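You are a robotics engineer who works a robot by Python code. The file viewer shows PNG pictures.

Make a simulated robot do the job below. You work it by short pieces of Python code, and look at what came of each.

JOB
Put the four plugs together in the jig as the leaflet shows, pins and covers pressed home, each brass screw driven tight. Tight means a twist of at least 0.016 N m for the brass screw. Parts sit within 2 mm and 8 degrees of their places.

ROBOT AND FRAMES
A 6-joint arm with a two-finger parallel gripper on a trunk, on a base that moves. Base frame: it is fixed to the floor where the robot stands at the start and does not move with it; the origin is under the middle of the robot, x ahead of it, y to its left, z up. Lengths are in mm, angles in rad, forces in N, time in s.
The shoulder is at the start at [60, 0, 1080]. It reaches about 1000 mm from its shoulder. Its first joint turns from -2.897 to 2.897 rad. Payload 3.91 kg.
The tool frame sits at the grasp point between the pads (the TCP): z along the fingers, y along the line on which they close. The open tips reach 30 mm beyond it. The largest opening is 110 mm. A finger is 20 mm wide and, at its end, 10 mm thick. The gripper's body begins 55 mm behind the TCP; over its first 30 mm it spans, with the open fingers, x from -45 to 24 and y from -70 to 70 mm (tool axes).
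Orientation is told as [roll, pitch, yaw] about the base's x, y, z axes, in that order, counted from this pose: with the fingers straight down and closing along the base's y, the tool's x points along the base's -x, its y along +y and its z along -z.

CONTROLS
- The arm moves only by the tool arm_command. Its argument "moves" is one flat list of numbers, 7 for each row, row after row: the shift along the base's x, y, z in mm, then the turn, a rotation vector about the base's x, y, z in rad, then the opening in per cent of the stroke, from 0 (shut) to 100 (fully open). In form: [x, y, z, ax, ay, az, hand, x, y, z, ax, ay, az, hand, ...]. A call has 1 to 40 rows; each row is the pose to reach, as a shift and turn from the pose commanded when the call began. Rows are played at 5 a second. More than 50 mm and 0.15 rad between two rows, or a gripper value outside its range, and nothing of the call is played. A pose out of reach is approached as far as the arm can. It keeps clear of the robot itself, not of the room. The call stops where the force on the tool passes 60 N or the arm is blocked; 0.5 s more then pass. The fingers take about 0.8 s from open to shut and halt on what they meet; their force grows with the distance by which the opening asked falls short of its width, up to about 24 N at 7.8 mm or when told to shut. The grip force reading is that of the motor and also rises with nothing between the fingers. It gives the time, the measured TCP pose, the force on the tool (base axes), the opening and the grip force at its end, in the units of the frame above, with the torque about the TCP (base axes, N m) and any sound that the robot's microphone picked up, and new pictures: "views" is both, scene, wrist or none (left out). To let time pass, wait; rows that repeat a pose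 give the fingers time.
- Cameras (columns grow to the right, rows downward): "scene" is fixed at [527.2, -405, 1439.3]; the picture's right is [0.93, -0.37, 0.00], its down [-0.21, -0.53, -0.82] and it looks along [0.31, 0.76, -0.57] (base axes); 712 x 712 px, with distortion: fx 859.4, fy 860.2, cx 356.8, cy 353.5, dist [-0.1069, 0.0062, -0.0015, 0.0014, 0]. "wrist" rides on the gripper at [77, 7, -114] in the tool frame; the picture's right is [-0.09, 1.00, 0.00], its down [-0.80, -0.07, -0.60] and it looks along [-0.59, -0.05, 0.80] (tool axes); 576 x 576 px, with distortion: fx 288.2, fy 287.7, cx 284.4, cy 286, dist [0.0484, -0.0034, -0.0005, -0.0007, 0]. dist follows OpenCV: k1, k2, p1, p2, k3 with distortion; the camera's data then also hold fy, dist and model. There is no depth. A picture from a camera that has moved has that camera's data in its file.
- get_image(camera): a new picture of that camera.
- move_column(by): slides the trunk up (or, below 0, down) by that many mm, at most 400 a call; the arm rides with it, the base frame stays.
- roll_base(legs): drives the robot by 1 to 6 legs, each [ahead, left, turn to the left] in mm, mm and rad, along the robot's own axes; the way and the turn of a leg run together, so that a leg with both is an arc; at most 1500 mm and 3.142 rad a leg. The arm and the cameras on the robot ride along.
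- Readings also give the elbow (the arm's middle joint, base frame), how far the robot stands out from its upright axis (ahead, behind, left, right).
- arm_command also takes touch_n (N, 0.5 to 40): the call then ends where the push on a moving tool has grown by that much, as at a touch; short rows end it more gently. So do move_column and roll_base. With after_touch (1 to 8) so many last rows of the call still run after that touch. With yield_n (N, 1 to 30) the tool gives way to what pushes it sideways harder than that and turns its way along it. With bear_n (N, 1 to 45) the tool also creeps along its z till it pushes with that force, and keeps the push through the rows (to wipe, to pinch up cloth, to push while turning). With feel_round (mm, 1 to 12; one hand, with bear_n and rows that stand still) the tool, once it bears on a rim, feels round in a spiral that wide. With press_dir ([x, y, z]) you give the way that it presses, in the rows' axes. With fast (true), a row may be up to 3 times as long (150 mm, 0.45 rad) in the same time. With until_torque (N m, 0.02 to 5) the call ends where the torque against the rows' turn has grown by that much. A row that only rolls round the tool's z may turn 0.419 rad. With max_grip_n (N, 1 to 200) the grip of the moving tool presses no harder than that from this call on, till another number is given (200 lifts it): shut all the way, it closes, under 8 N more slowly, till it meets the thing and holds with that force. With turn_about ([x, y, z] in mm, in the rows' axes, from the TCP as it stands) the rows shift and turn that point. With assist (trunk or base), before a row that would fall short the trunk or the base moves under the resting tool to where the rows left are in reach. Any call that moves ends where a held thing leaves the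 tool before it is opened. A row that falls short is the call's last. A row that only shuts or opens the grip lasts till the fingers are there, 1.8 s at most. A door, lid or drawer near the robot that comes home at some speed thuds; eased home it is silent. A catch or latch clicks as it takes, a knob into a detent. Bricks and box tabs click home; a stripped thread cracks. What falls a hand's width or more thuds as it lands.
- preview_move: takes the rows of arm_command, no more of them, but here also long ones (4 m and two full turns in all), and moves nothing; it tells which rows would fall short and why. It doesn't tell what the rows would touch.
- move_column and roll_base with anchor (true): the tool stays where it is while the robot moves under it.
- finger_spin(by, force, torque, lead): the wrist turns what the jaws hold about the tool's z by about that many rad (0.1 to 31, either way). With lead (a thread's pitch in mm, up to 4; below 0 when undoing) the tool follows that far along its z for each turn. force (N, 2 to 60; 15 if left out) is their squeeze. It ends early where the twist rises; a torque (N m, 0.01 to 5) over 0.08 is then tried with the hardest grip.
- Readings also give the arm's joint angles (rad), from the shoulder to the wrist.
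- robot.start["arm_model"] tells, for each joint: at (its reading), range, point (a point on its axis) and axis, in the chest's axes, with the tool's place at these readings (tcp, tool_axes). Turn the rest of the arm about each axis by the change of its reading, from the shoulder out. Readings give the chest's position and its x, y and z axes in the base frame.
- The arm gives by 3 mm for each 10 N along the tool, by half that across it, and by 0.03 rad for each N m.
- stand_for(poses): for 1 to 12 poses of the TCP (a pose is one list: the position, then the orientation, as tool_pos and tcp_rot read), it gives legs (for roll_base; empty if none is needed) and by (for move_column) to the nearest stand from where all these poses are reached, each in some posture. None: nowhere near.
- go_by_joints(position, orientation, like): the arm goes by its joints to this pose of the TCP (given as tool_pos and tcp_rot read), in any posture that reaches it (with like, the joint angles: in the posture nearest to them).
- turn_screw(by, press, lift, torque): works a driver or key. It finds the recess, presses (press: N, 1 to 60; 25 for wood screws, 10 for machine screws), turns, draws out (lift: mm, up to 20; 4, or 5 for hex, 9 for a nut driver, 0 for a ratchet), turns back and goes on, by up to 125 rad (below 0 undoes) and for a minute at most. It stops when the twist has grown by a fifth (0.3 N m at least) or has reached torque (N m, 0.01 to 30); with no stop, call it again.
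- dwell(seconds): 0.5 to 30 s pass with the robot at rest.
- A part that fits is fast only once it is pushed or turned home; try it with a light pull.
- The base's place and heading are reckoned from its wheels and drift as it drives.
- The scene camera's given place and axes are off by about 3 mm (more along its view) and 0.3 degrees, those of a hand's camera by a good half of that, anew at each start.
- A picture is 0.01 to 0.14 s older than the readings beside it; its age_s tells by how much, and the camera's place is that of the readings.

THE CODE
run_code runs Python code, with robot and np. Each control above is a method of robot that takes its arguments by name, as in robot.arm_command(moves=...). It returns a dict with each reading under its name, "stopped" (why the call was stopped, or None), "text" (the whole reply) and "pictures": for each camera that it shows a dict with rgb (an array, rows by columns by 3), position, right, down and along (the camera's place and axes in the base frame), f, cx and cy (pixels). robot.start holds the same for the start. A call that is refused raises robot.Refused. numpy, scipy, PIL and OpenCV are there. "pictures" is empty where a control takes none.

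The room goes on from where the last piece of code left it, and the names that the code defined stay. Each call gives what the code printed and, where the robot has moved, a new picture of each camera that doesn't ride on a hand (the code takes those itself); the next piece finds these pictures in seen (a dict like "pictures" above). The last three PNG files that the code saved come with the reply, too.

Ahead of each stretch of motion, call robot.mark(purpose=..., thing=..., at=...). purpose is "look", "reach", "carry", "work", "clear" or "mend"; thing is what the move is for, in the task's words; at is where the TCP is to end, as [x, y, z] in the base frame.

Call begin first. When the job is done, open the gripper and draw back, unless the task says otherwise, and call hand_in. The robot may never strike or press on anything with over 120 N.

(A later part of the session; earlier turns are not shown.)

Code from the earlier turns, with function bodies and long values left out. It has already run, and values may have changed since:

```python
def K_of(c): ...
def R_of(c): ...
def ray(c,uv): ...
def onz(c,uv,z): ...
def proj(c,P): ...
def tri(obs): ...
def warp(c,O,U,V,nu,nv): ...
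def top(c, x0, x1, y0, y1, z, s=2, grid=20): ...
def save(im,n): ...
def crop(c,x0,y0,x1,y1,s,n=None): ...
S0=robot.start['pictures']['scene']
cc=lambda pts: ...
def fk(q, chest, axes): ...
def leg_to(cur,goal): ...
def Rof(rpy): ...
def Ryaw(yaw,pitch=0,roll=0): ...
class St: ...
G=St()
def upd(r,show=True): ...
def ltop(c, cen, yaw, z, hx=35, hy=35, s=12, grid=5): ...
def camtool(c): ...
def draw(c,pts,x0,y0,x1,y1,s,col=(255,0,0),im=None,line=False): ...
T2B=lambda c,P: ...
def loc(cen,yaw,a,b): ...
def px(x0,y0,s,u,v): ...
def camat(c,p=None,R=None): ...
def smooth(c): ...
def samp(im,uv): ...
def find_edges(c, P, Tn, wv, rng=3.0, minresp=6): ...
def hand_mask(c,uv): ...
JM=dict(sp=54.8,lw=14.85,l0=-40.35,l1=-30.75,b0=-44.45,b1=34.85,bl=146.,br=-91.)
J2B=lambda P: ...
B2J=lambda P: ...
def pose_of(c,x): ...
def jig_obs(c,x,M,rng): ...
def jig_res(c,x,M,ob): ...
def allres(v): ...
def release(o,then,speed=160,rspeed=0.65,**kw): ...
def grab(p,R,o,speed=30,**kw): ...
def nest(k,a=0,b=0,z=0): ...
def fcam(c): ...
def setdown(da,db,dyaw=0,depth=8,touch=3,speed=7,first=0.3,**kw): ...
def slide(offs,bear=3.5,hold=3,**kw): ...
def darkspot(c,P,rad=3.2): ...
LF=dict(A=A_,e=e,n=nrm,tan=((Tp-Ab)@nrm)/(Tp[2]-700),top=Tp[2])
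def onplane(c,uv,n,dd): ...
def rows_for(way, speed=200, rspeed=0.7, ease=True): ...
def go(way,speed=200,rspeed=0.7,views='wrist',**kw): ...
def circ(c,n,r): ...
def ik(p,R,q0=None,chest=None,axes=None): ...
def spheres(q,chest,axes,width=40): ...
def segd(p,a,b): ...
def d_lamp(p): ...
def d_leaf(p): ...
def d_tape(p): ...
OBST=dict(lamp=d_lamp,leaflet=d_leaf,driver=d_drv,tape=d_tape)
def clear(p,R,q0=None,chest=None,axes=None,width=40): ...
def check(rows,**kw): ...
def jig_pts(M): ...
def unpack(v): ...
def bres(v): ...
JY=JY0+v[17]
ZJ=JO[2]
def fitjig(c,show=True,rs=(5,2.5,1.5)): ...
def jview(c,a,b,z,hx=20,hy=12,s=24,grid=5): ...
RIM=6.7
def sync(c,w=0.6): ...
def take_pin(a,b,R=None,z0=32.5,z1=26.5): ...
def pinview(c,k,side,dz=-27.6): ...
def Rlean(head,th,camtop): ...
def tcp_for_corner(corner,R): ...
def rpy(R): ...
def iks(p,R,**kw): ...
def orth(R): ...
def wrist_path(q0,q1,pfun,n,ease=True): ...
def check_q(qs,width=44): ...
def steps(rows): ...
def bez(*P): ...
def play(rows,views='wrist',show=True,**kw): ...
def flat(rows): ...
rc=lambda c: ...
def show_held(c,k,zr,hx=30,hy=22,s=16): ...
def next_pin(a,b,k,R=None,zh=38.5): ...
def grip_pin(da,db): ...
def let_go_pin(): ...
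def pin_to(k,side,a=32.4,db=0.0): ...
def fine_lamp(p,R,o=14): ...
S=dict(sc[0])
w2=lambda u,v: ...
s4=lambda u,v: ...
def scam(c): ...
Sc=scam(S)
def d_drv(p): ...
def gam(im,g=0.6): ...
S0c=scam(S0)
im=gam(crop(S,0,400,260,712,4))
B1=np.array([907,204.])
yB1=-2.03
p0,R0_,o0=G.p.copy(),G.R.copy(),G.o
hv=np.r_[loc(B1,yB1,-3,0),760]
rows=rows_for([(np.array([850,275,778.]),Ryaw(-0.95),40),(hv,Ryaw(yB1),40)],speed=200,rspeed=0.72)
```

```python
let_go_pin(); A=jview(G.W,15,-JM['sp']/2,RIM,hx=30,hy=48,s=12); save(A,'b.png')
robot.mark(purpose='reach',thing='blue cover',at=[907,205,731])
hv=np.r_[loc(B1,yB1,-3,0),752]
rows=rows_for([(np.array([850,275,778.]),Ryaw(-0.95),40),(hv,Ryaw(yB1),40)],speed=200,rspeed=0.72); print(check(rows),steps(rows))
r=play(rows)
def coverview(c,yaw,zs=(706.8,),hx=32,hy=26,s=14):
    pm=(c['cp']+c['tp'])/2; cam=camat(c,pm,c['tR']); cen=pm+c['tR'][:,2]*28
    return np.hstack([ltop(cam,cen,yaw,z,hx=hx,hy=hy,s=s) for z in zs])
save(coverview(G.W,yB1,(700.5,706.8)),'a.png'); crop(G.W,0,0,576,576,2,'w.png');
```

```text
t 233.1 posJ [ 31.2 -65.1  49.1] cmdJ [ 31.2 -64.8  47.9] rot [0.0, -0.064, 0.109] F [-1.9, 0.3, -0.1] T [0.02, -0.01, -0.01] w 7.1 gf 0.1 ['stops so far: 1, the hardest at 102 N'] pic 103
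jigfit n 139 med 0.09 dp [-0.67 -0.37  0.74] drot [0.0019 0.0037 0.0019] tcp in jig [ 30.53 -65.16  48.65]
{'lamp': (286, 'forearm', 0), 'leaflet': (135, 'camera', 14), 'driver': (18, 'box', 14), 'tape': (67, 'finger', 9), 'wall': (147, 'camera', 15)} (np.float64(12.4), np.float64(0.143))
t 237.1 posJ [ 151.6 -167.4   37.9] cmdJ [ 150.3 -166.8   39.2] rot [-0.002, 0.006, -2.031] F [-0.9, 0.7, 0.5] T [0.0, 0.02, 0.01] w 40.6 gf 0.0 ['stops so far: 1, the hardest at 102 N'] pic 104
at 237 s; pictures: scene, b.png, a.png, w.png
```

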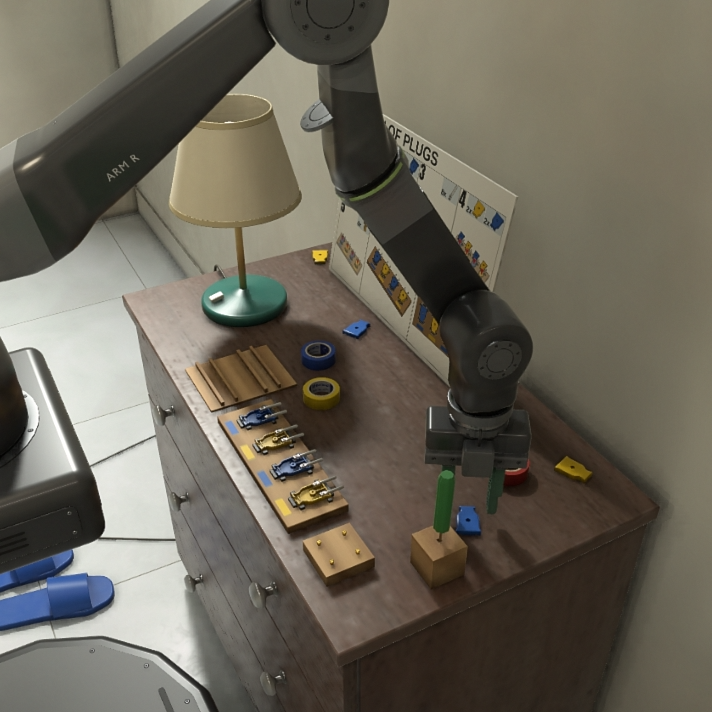

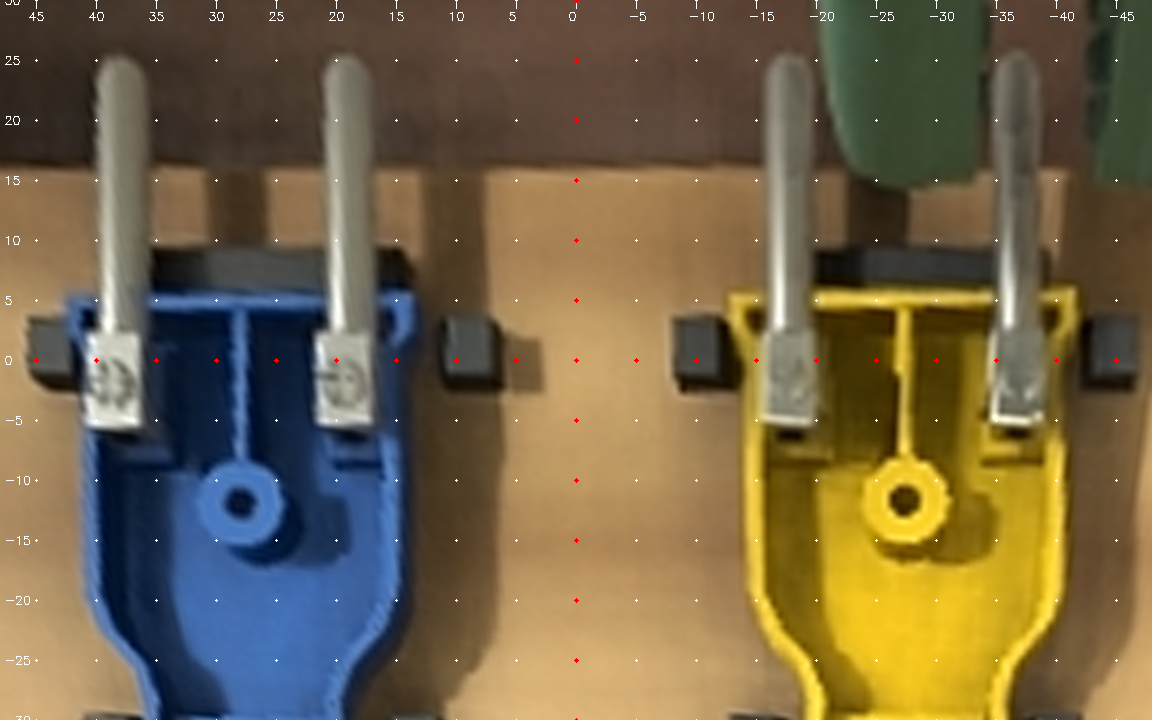

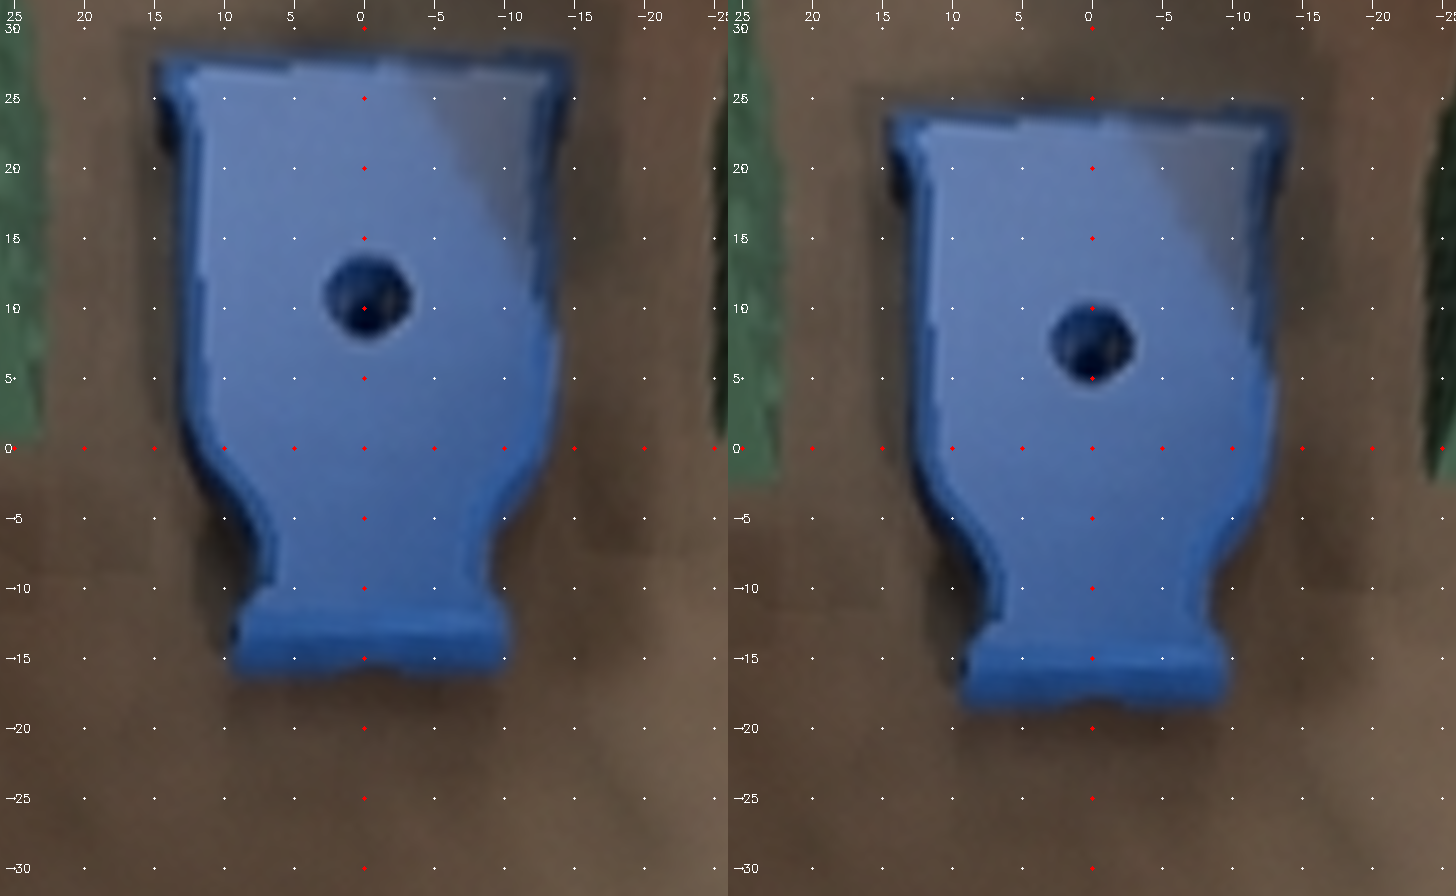

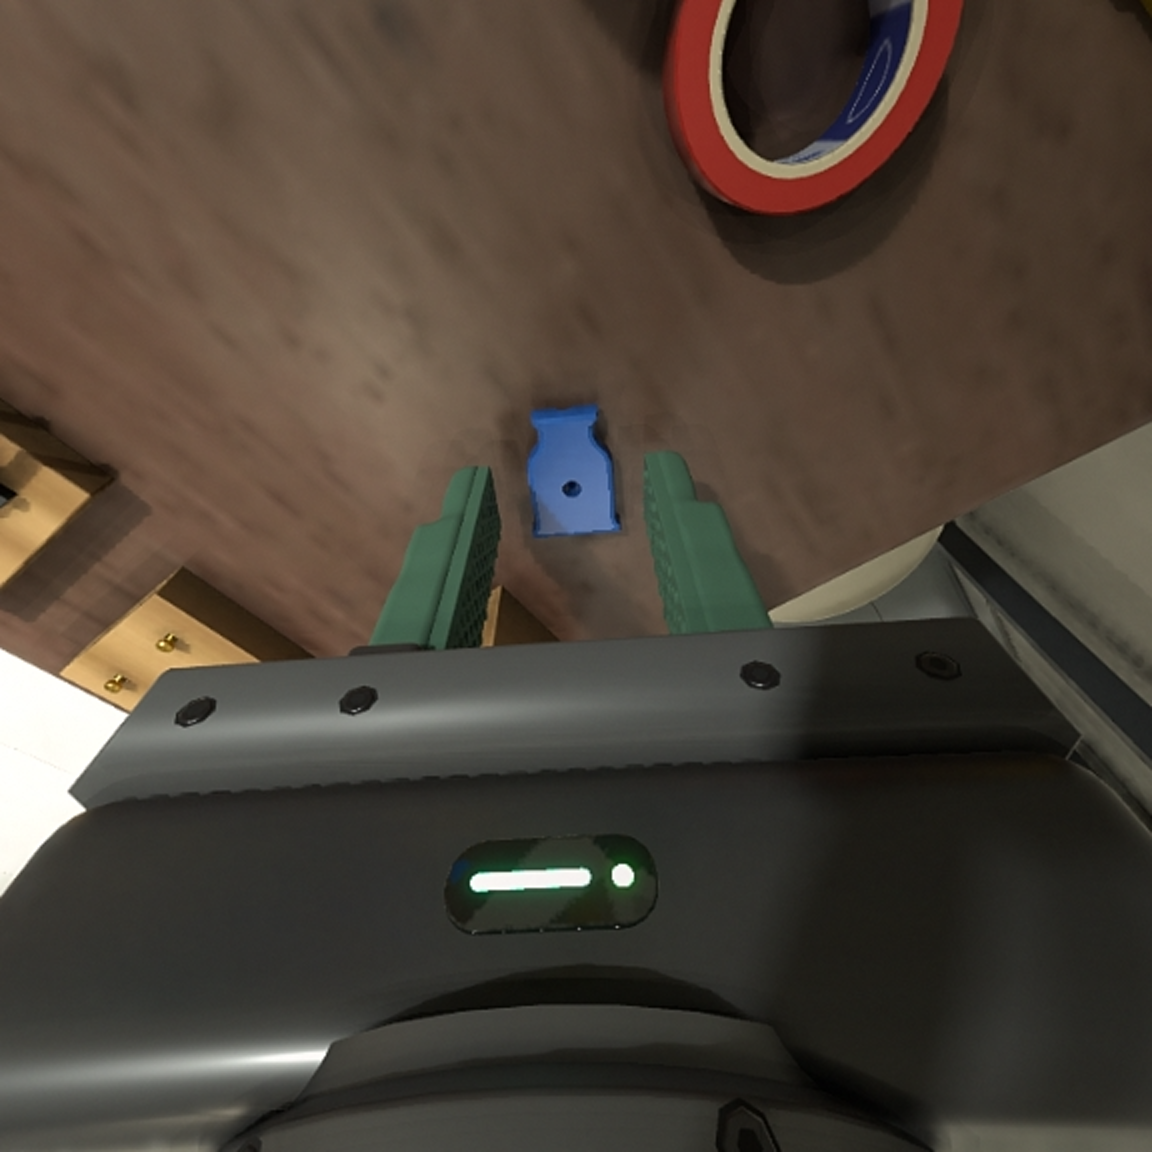

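```python
c=G.W; PB1=c; pm=(c['cp']+c['tp'])/2
g=np.r_[loc(pm,yB1,6.6,0.2),731.6]; print(g,clear(g,Ryaw(yB1))[0])
robot.mark(purpose='reach',thing='blue cover',at=list(g))
rows=rows_for([(g+[0,0,9],Ryaw(yB1),40,60),(g,Ryaw(yB1),40,30)]); rows+=[(g,Ryaw(yB1),0)]
r=play(rows); assert 23<r['width']<29
save(coverview(G.W,yB1,(700.5,707.)),'b.png')
t=nest(1,2.2+.4,0.6,44.5)
robot.mark(purpose='carry',thing='blue cover',at=list(t-[0,0,7]))
rows=rows_for([(g+np.r_[loc([0,0],yB1,-2,0),16],Ryaw(yB1),0,80),(np.array([850,280,775.]),Ryaw(-1.1),0),(t+[8,-2,12],Ryaw(JY-.04),0),(t,Ryaw(JY),0,45)],speed=200,rspeed=0.72); print(check(rows),steps(rows))
r=play(rows); fitjig(G.W)
def cview(c,k,zr,b0=0):
    y=(k-1)*JM['sp']; z=B2J(c['fp'])[2]+zr
    return np.hstack([jview(c,0,y,RIM,hx=30,hy=17,s=16),jview(c,0,y,z-6.5,hx=30,hy=17,s=16),jview(c,0,y,z,hx=30,hy=17,s=16)])
save(cview(G.W,1,-24.6),'a.png')
```

```text
[906.26878563 200.43968384 731.6       ] {'lamp': (381, 'forearm'), 'leaflet': (139, 'camera'), 'driver': (13, 'box'), 'tape': (76, 'camera'), 'wall': (149, 'camera')}
t 238.8 posJ [ 147.4 -171.7   19.1] cmdJ [ 147.6 -172.8   18.8] rot [0.004, 0.006, -2.031] F [-0.1, 0.9, -0.7] T [0.02, -0.02, 0.02] w 26.6 gf 24.1 ['stops so far: 1, the hardest at 102 N'] pic 105
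{'lamp': (230, 'forearm', 18), 'leaflet': (138, 'camera', 1), 'driver': (13, 'box', 0), 'tape': (76, 'body', 4), 'wall': (149, 'camera', 0)} (np.float64(14.8), np.float64(0.138))
t 243.6 posJ [ 2.8  0.1 44. ] cmdJ [ 2.6  0.6 44.5] rot [0.002, 0.003, 0.11] F [0.1, 0.2, -1.3] T [0.01, 0.0, -0.02] w 26.6 gf 23.4 ['stops so far: 1, the hardest at 102 N'] pic 106
jigfit n 201 med 0.081 dp [0.3  0.09 0.48] drot [0.0022 0.0046 0.0033] tcp in jig [ 2.9   0.69 44.98]
at 244 s; pictures: scene, b.png, a.png
```

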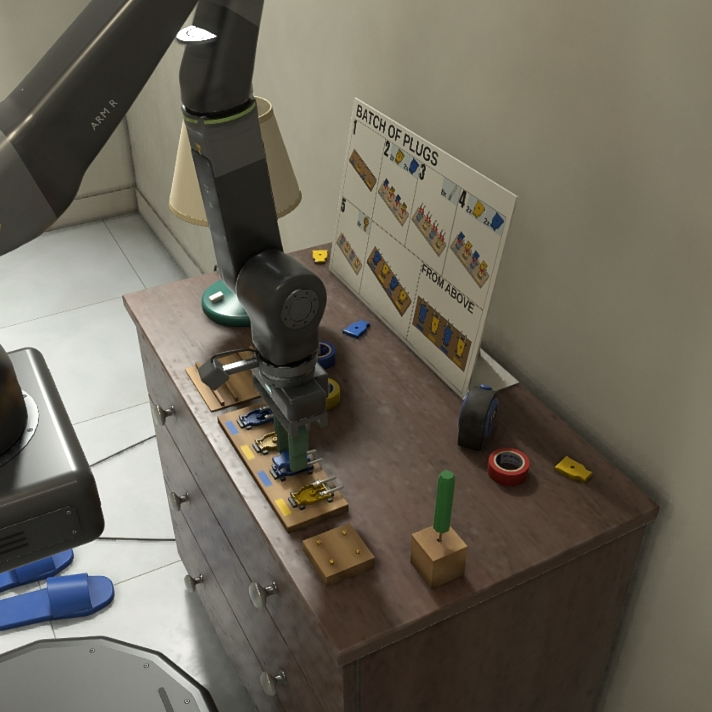

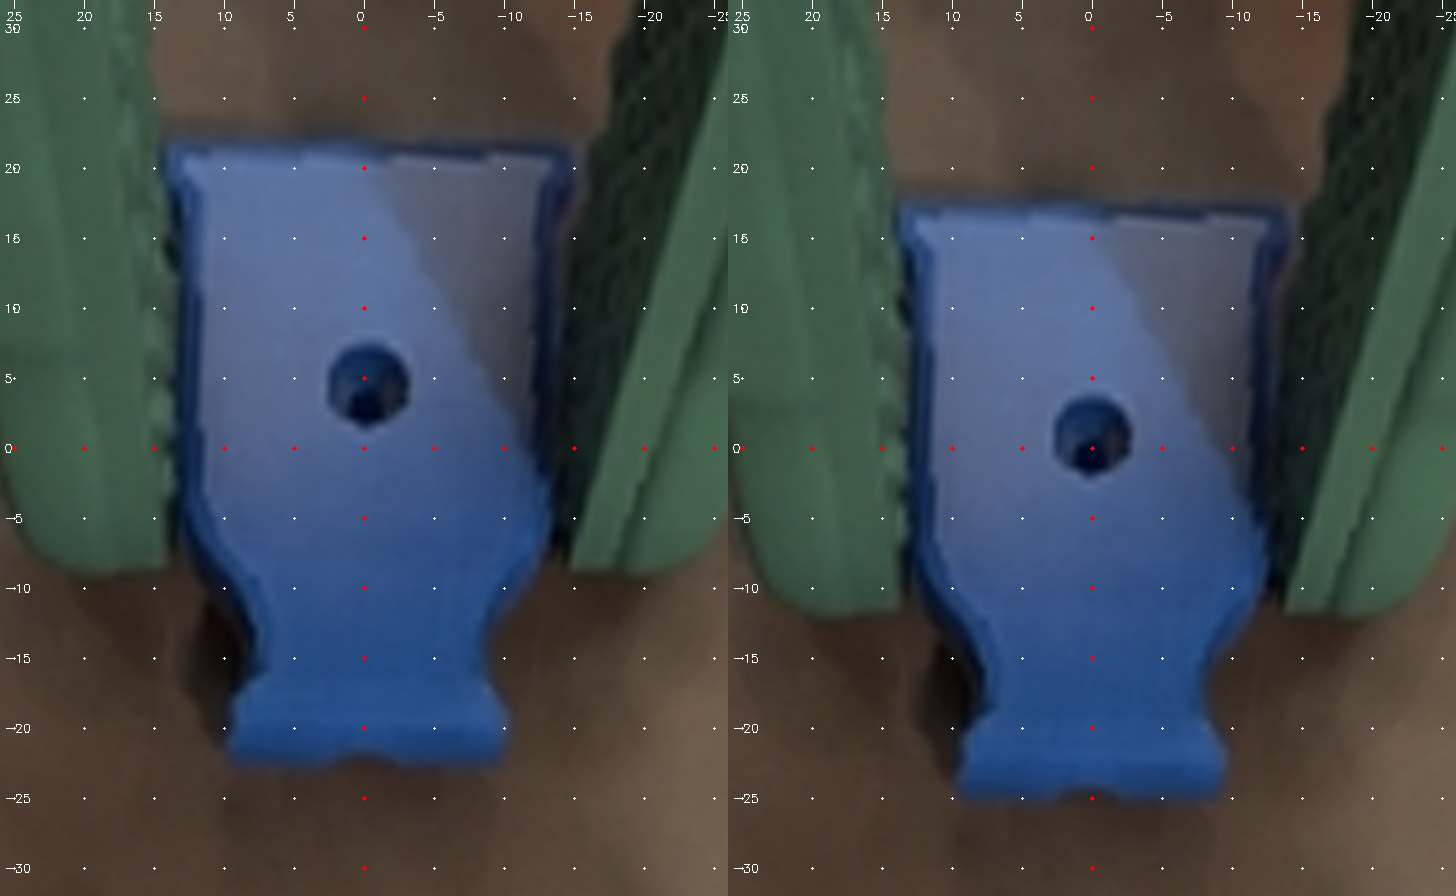

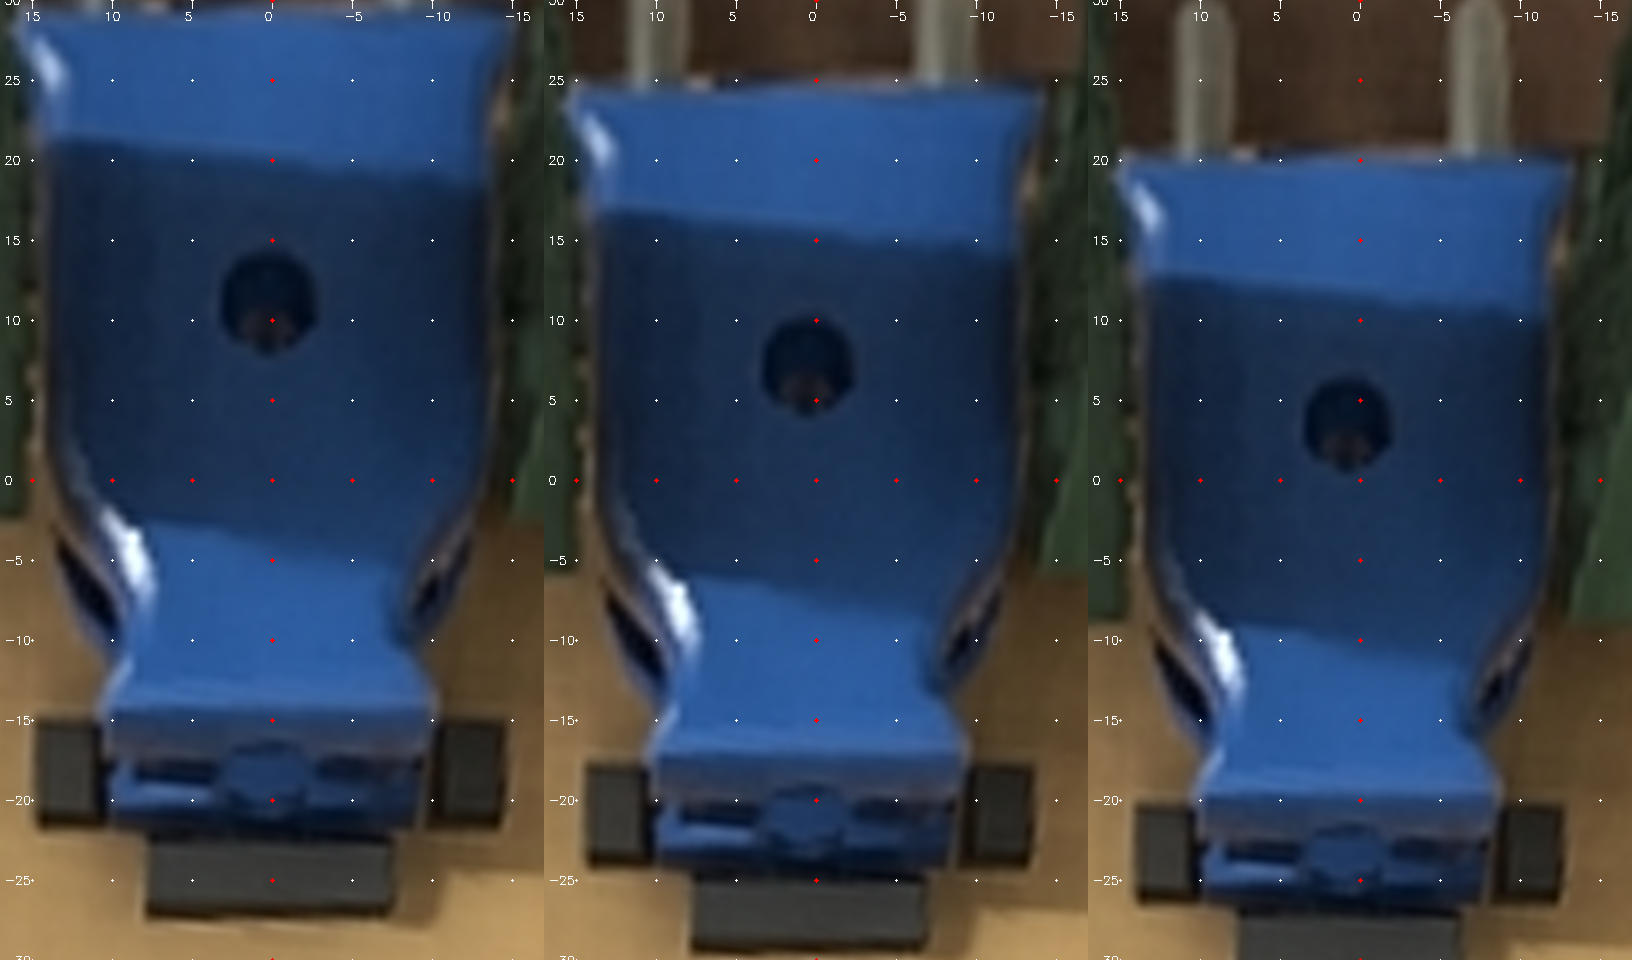

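```python
robot.mark(purpose='carry',thing='blue cover',at=list(nest(1,2.4,0.5,37.8)))
r=setdown(-0.25,-0.1,depth=10,touch=4,speed=8)
print(r.get('heard'))
save(cview(G.W,1,-24.6),'a.png')
```

```text
t 246.0 posJ [ 1.3 -0.7 38.4] cmdJ [ 2.3  0.5 38.4] rot [0.001, 0.003, 0.11] F [0.1, 0.0, 0.5] T [-0.03, -0.03, -0.02] w 26.6 gf 24.0 ['heard: snap', 'stops so far: 1, the hardest at 102 N', 'stopped in row 9: the force on the tool changed by as much as was aske'] pic 107
jigfit n 201 med 0.091 dp [0.04 0.07 0.06] drot [0.002  0.0042 0.0024] tcp in jig [ 2.39  0.57 38.48]
snap
at 246 s; pictures: scene, a.png
```

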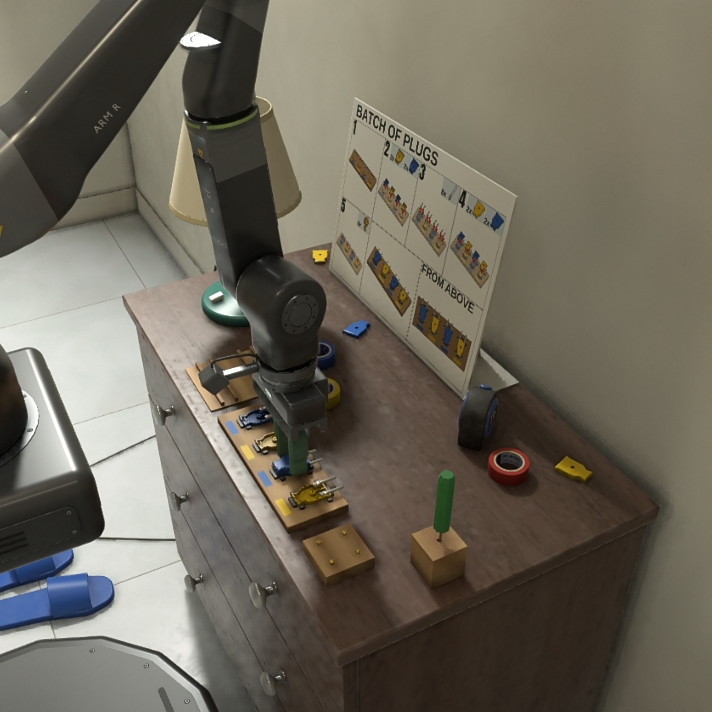

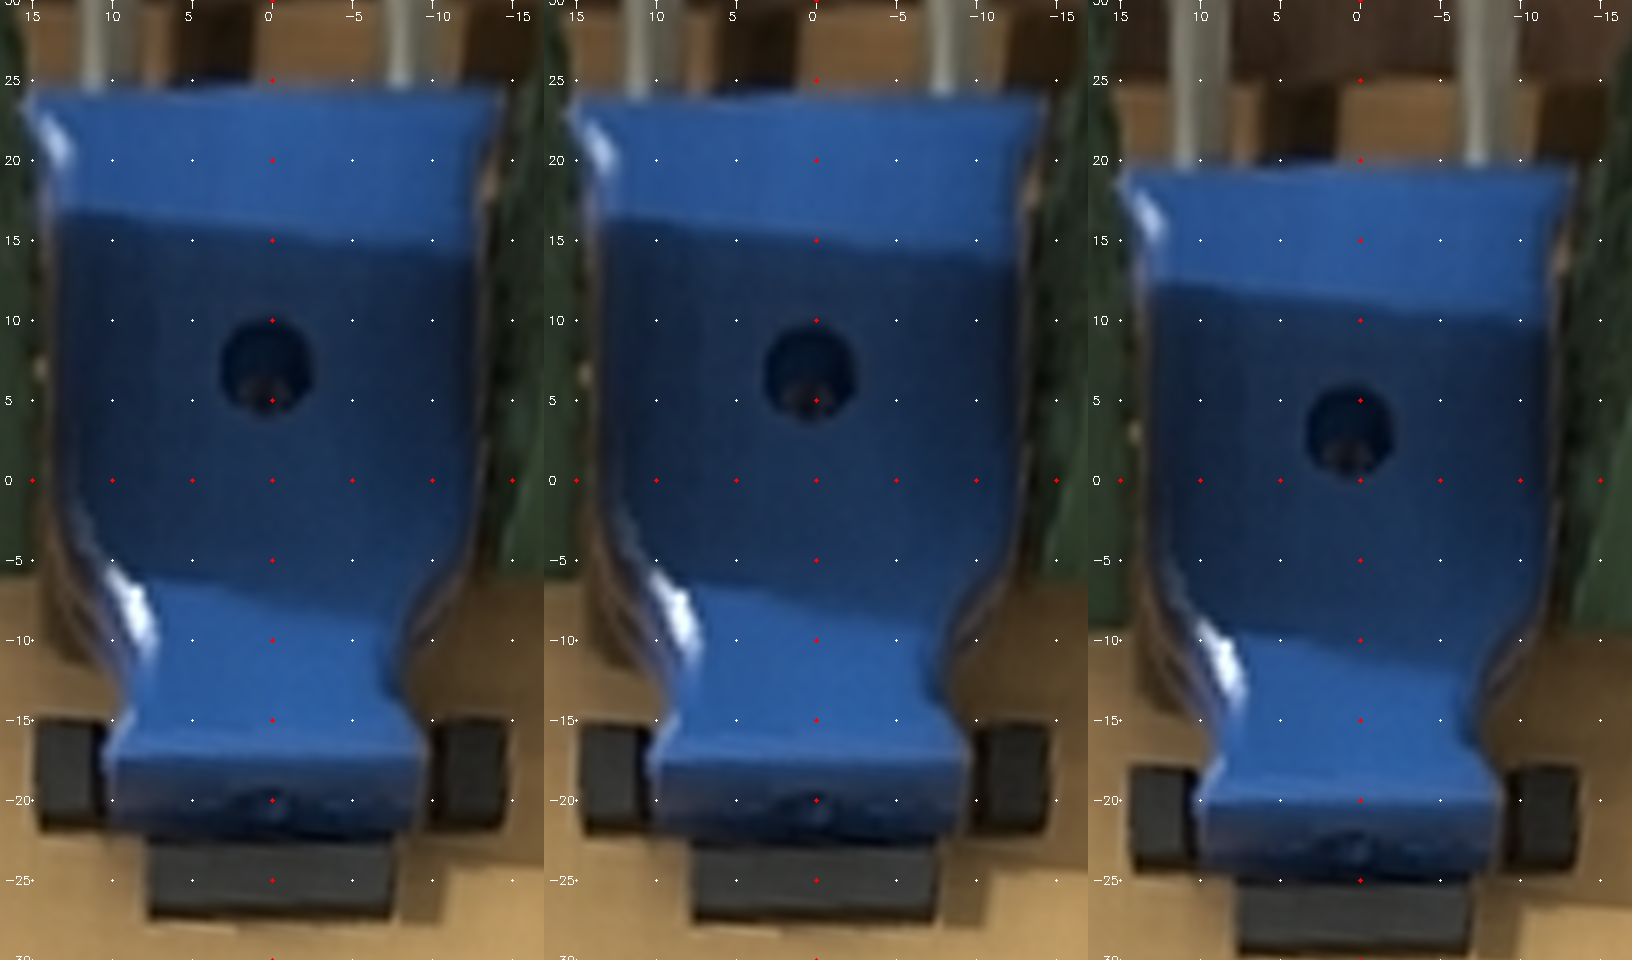

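```python
robot.mark(purpose='work',thing='blue cover',at=list(G.p))
z0=B2J(G.W['fp'])[2]
r=slide([(0,0)],bear=10,hold=3)
print(r.get('heard'),z0,B2J(G.W['fp'])[2])
save(cview(G.W,1,-24.6),'a.png')
```

```text
t 246.9 posJ [ 2.3 -0.1 37.3] cmdJ [ 2.3  0.5 37.3] rot [0.001, 0.003, 0.11] F [-0.1, -1.6, 11.5] T [-0.02, 0.02, 0.02] w 26.6 gf 23.8 ['mean force: [0.31, -1.22, 7.96]', 'stops so far: 1, the hardest at 102 N'] pic 108
jigfit n 199 med 0.086 dp [0.15 0.04 0.62] drot [0.0016 0.004  0.0028] tcp in jig [ 2.5   0.54 37.93]
None 38.47715546885718 37.92808712928172
at 247 s; pictures: scene, a.png
```

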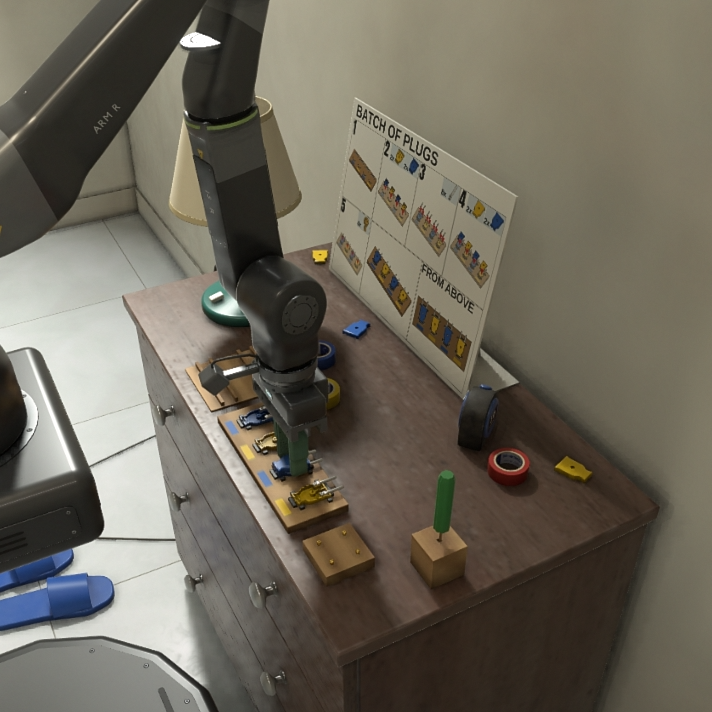

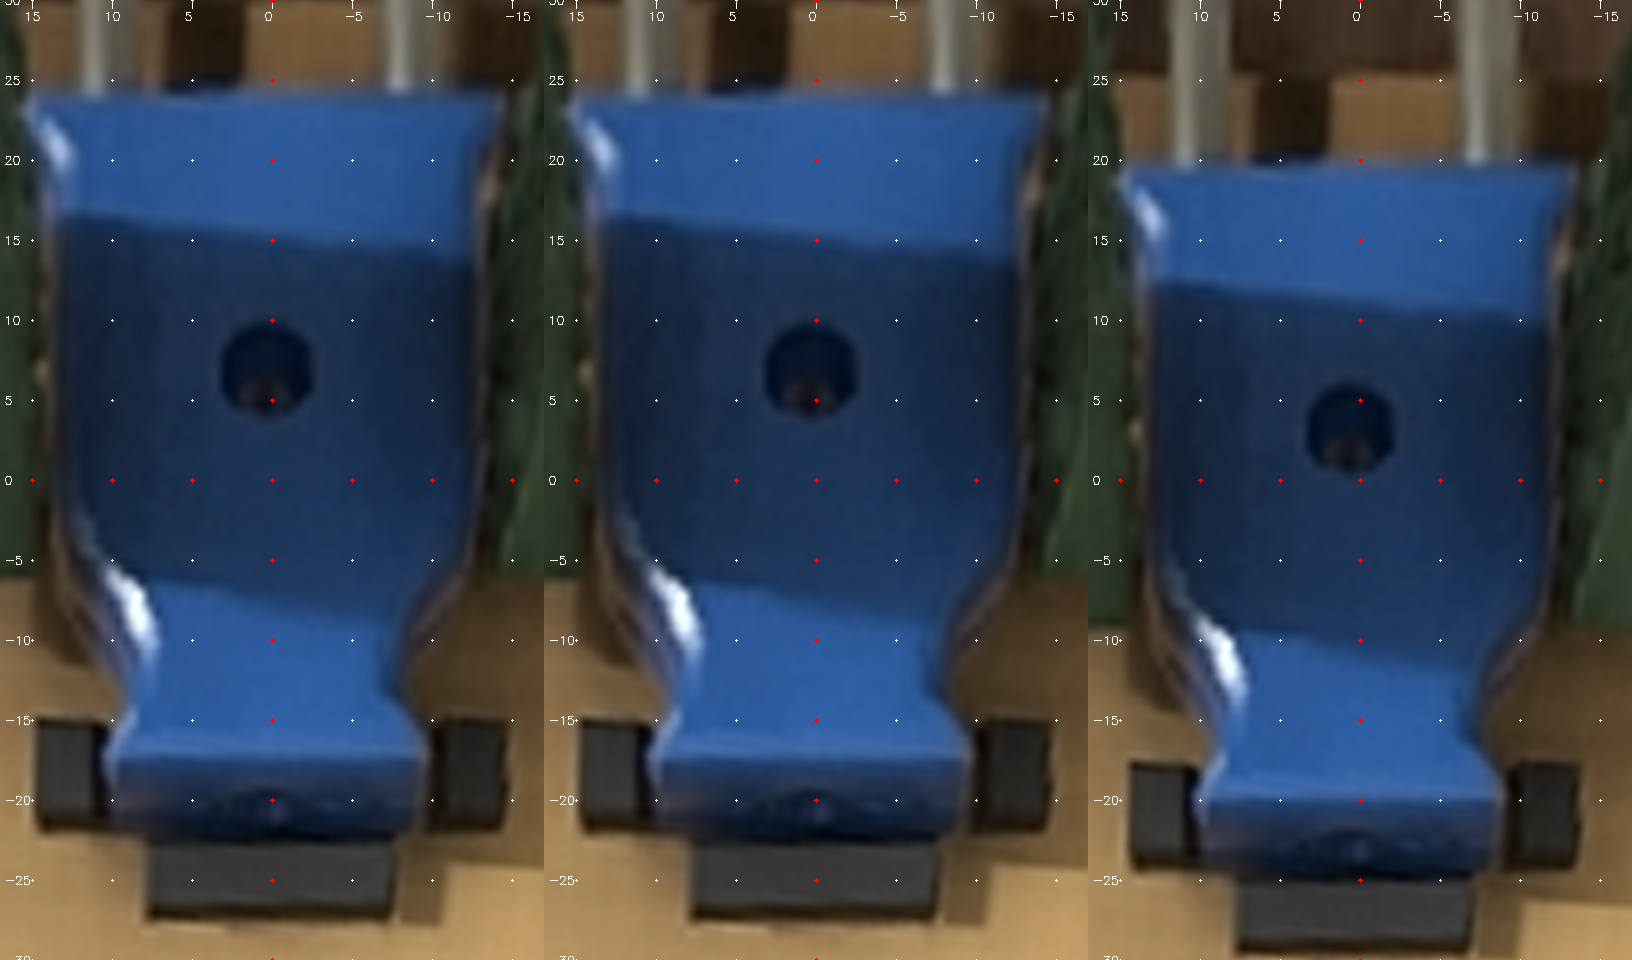

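```python
save(gam(crop(PB1,440,190,576,430,6)),'a.png')
Pc=rc(PB1); print(B2J(Pc['position']))
im=crop(PB1,0,0,576,576,2).copy()
for a,z,col in[(374,0,(255,0,0)),(374,100,(0,255,0)),(385,100,(0,0,255))]:
    im=draw(Pc,[J2B([a,b,z-ZJ]) for b in np.linspace(-2500,-300,60)],0,0,576,576,2,col,im,True)
save(im[380:860,880:],'b.png')
```

```text
[ 198.56210973 -106.05084908  152.60575998]
at 247 s; pictures: a.png, b.png
```

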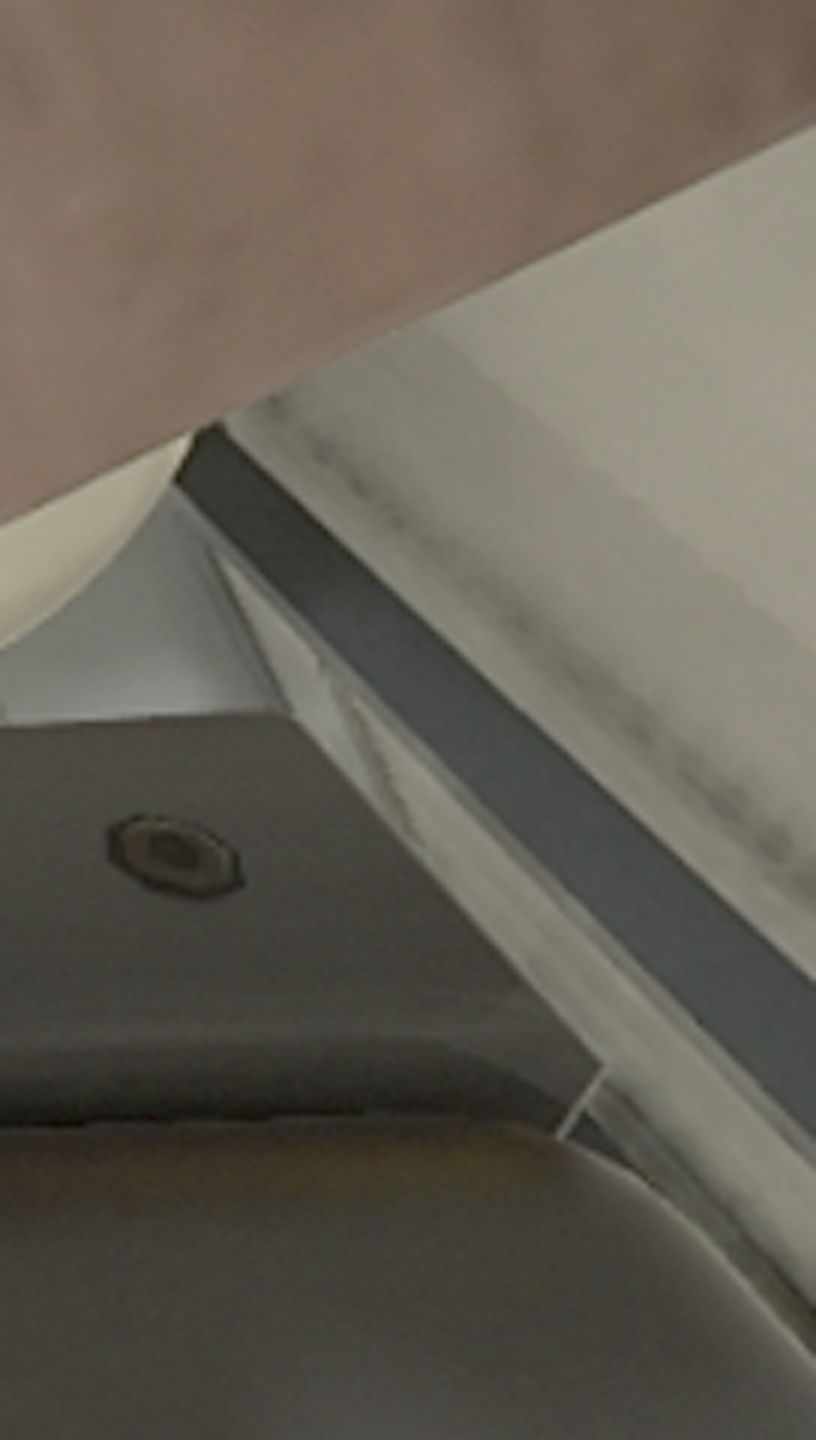

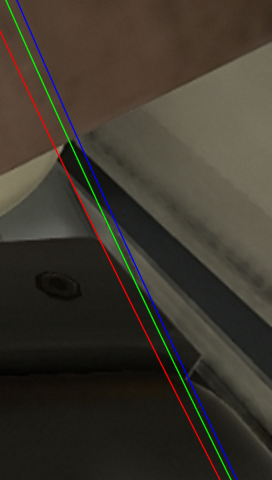

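```python
def let_go_cover(o=35,up=14):
    robot.mark(purpose='clear',thing='cover',at=list(G.p+[0,0,up]))
    F=G.last['ft_force'][2]; sink=0.3*max(0,F-0.5) if F>2 else 0
    p0=G.p.copy(); G.p=G.p-[0,0,sink]
    rows=([(p0,G.R,0)] if sink else [])+[(p0,G.R,o),(p0+[0,0,1],G.R,o),(p0+[0,0,6],G.R,o),(p0+[0,0,up],G.R,o)]
    r=play(rows); fitjig(G.W); G.p[2]+=0.6*(G.W['fp'][2]-G.p[2]); return r
Y1=np.array([1072,234.6]); yY1=2.006
hv=np.r_[loc(Y1,yY1,-1,13),756]
let_go_cover(); save(cview(G.W,1,13.2-B2J(G.W['fp'])[2]),'b.png')
robot.mark(purpose='reach',thing='yellow cover',at=[hv[0],hv[1],731.6])
rows=rows_for([(np.array([830,310,782.]),Ryaw(0.6),62),(np.array([940,245,785.]),Ryaw(1.3),62),(np.array([1040,228,775.]),Ryaw(1.92),62),(hv,Ryaw(yY1),62,70)],speed=200,rspeed=0.72); ck=check(rows); print(ck,steps(rows))
print(clear(np.r_[hv[:2],731.6],Ryaw(yY1),width=62))
assert min(v[0] for k,v in ck.items() if k!='wall')>15 and ck['wall'][0]>0
r=play(rows)
save(coverview(G.W,yY1,(700.5,706.8),hy=34,s=12),'a.png'); crop(G.W,0,0,576,576,2,'w.png');
```

```text
t 248.6 posJ [ 1.2  0.  51.5] cmdJ [ 2.3  0.5 51.3] rot [0.001, 0.005, 0.108] F [0.3, -1.2, -0.1] T [-0.02, -0.01, 0.02] w 34.8 gf 0.1 ['stops so far: 1, the hardest at 102 N'] pic 109
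jigfit n 208 med 0.071 dp [-0.61 -0.54  1.25] drot [0.0014 0.0062 0.0022] tcp in jig [ 1.740e+00 -4.000e-02  5.257e+01]
{'lamp': (236, 'forearm', 0), 'leaflet': (72, 'forearm', 14), 'driver': (49, 'camera', 7), 'tape': (48, 'finger', 7), 'wall': (3, 'body', 15)} (np.float64(28.5), np.float64(0.14))
({'lamp': (360, 'elbow'), 'leaflet': (71, 'forearm'), 'driver': (148, 'finger'), 'tape': (61, 'box'), 'wall': (3, 'body')}, array([ 1.77007984e-01,  1.42673905e+00,  0.00000000e+00,  7.77145572e-01,
        3.42141874e-04,  9.37256754e-01, -2.06781912e+00]), np.float64(1.1368683772161603e-13))
t 252.9 posJ [ 303.2 -162.2   44.5] cmdJ [ 304.  -161.8   43.2] rot [-0.003, 0.002, 2.008] F [-0.1, 0.1, 0.5] T [0.0, 0.01, 0.0] w 62.5 gf 0.0 ['stops so far: 1, the hardest at 102 N'] pic 110
at 253 s; pictures: scene, b.png, a.png, w.png
```

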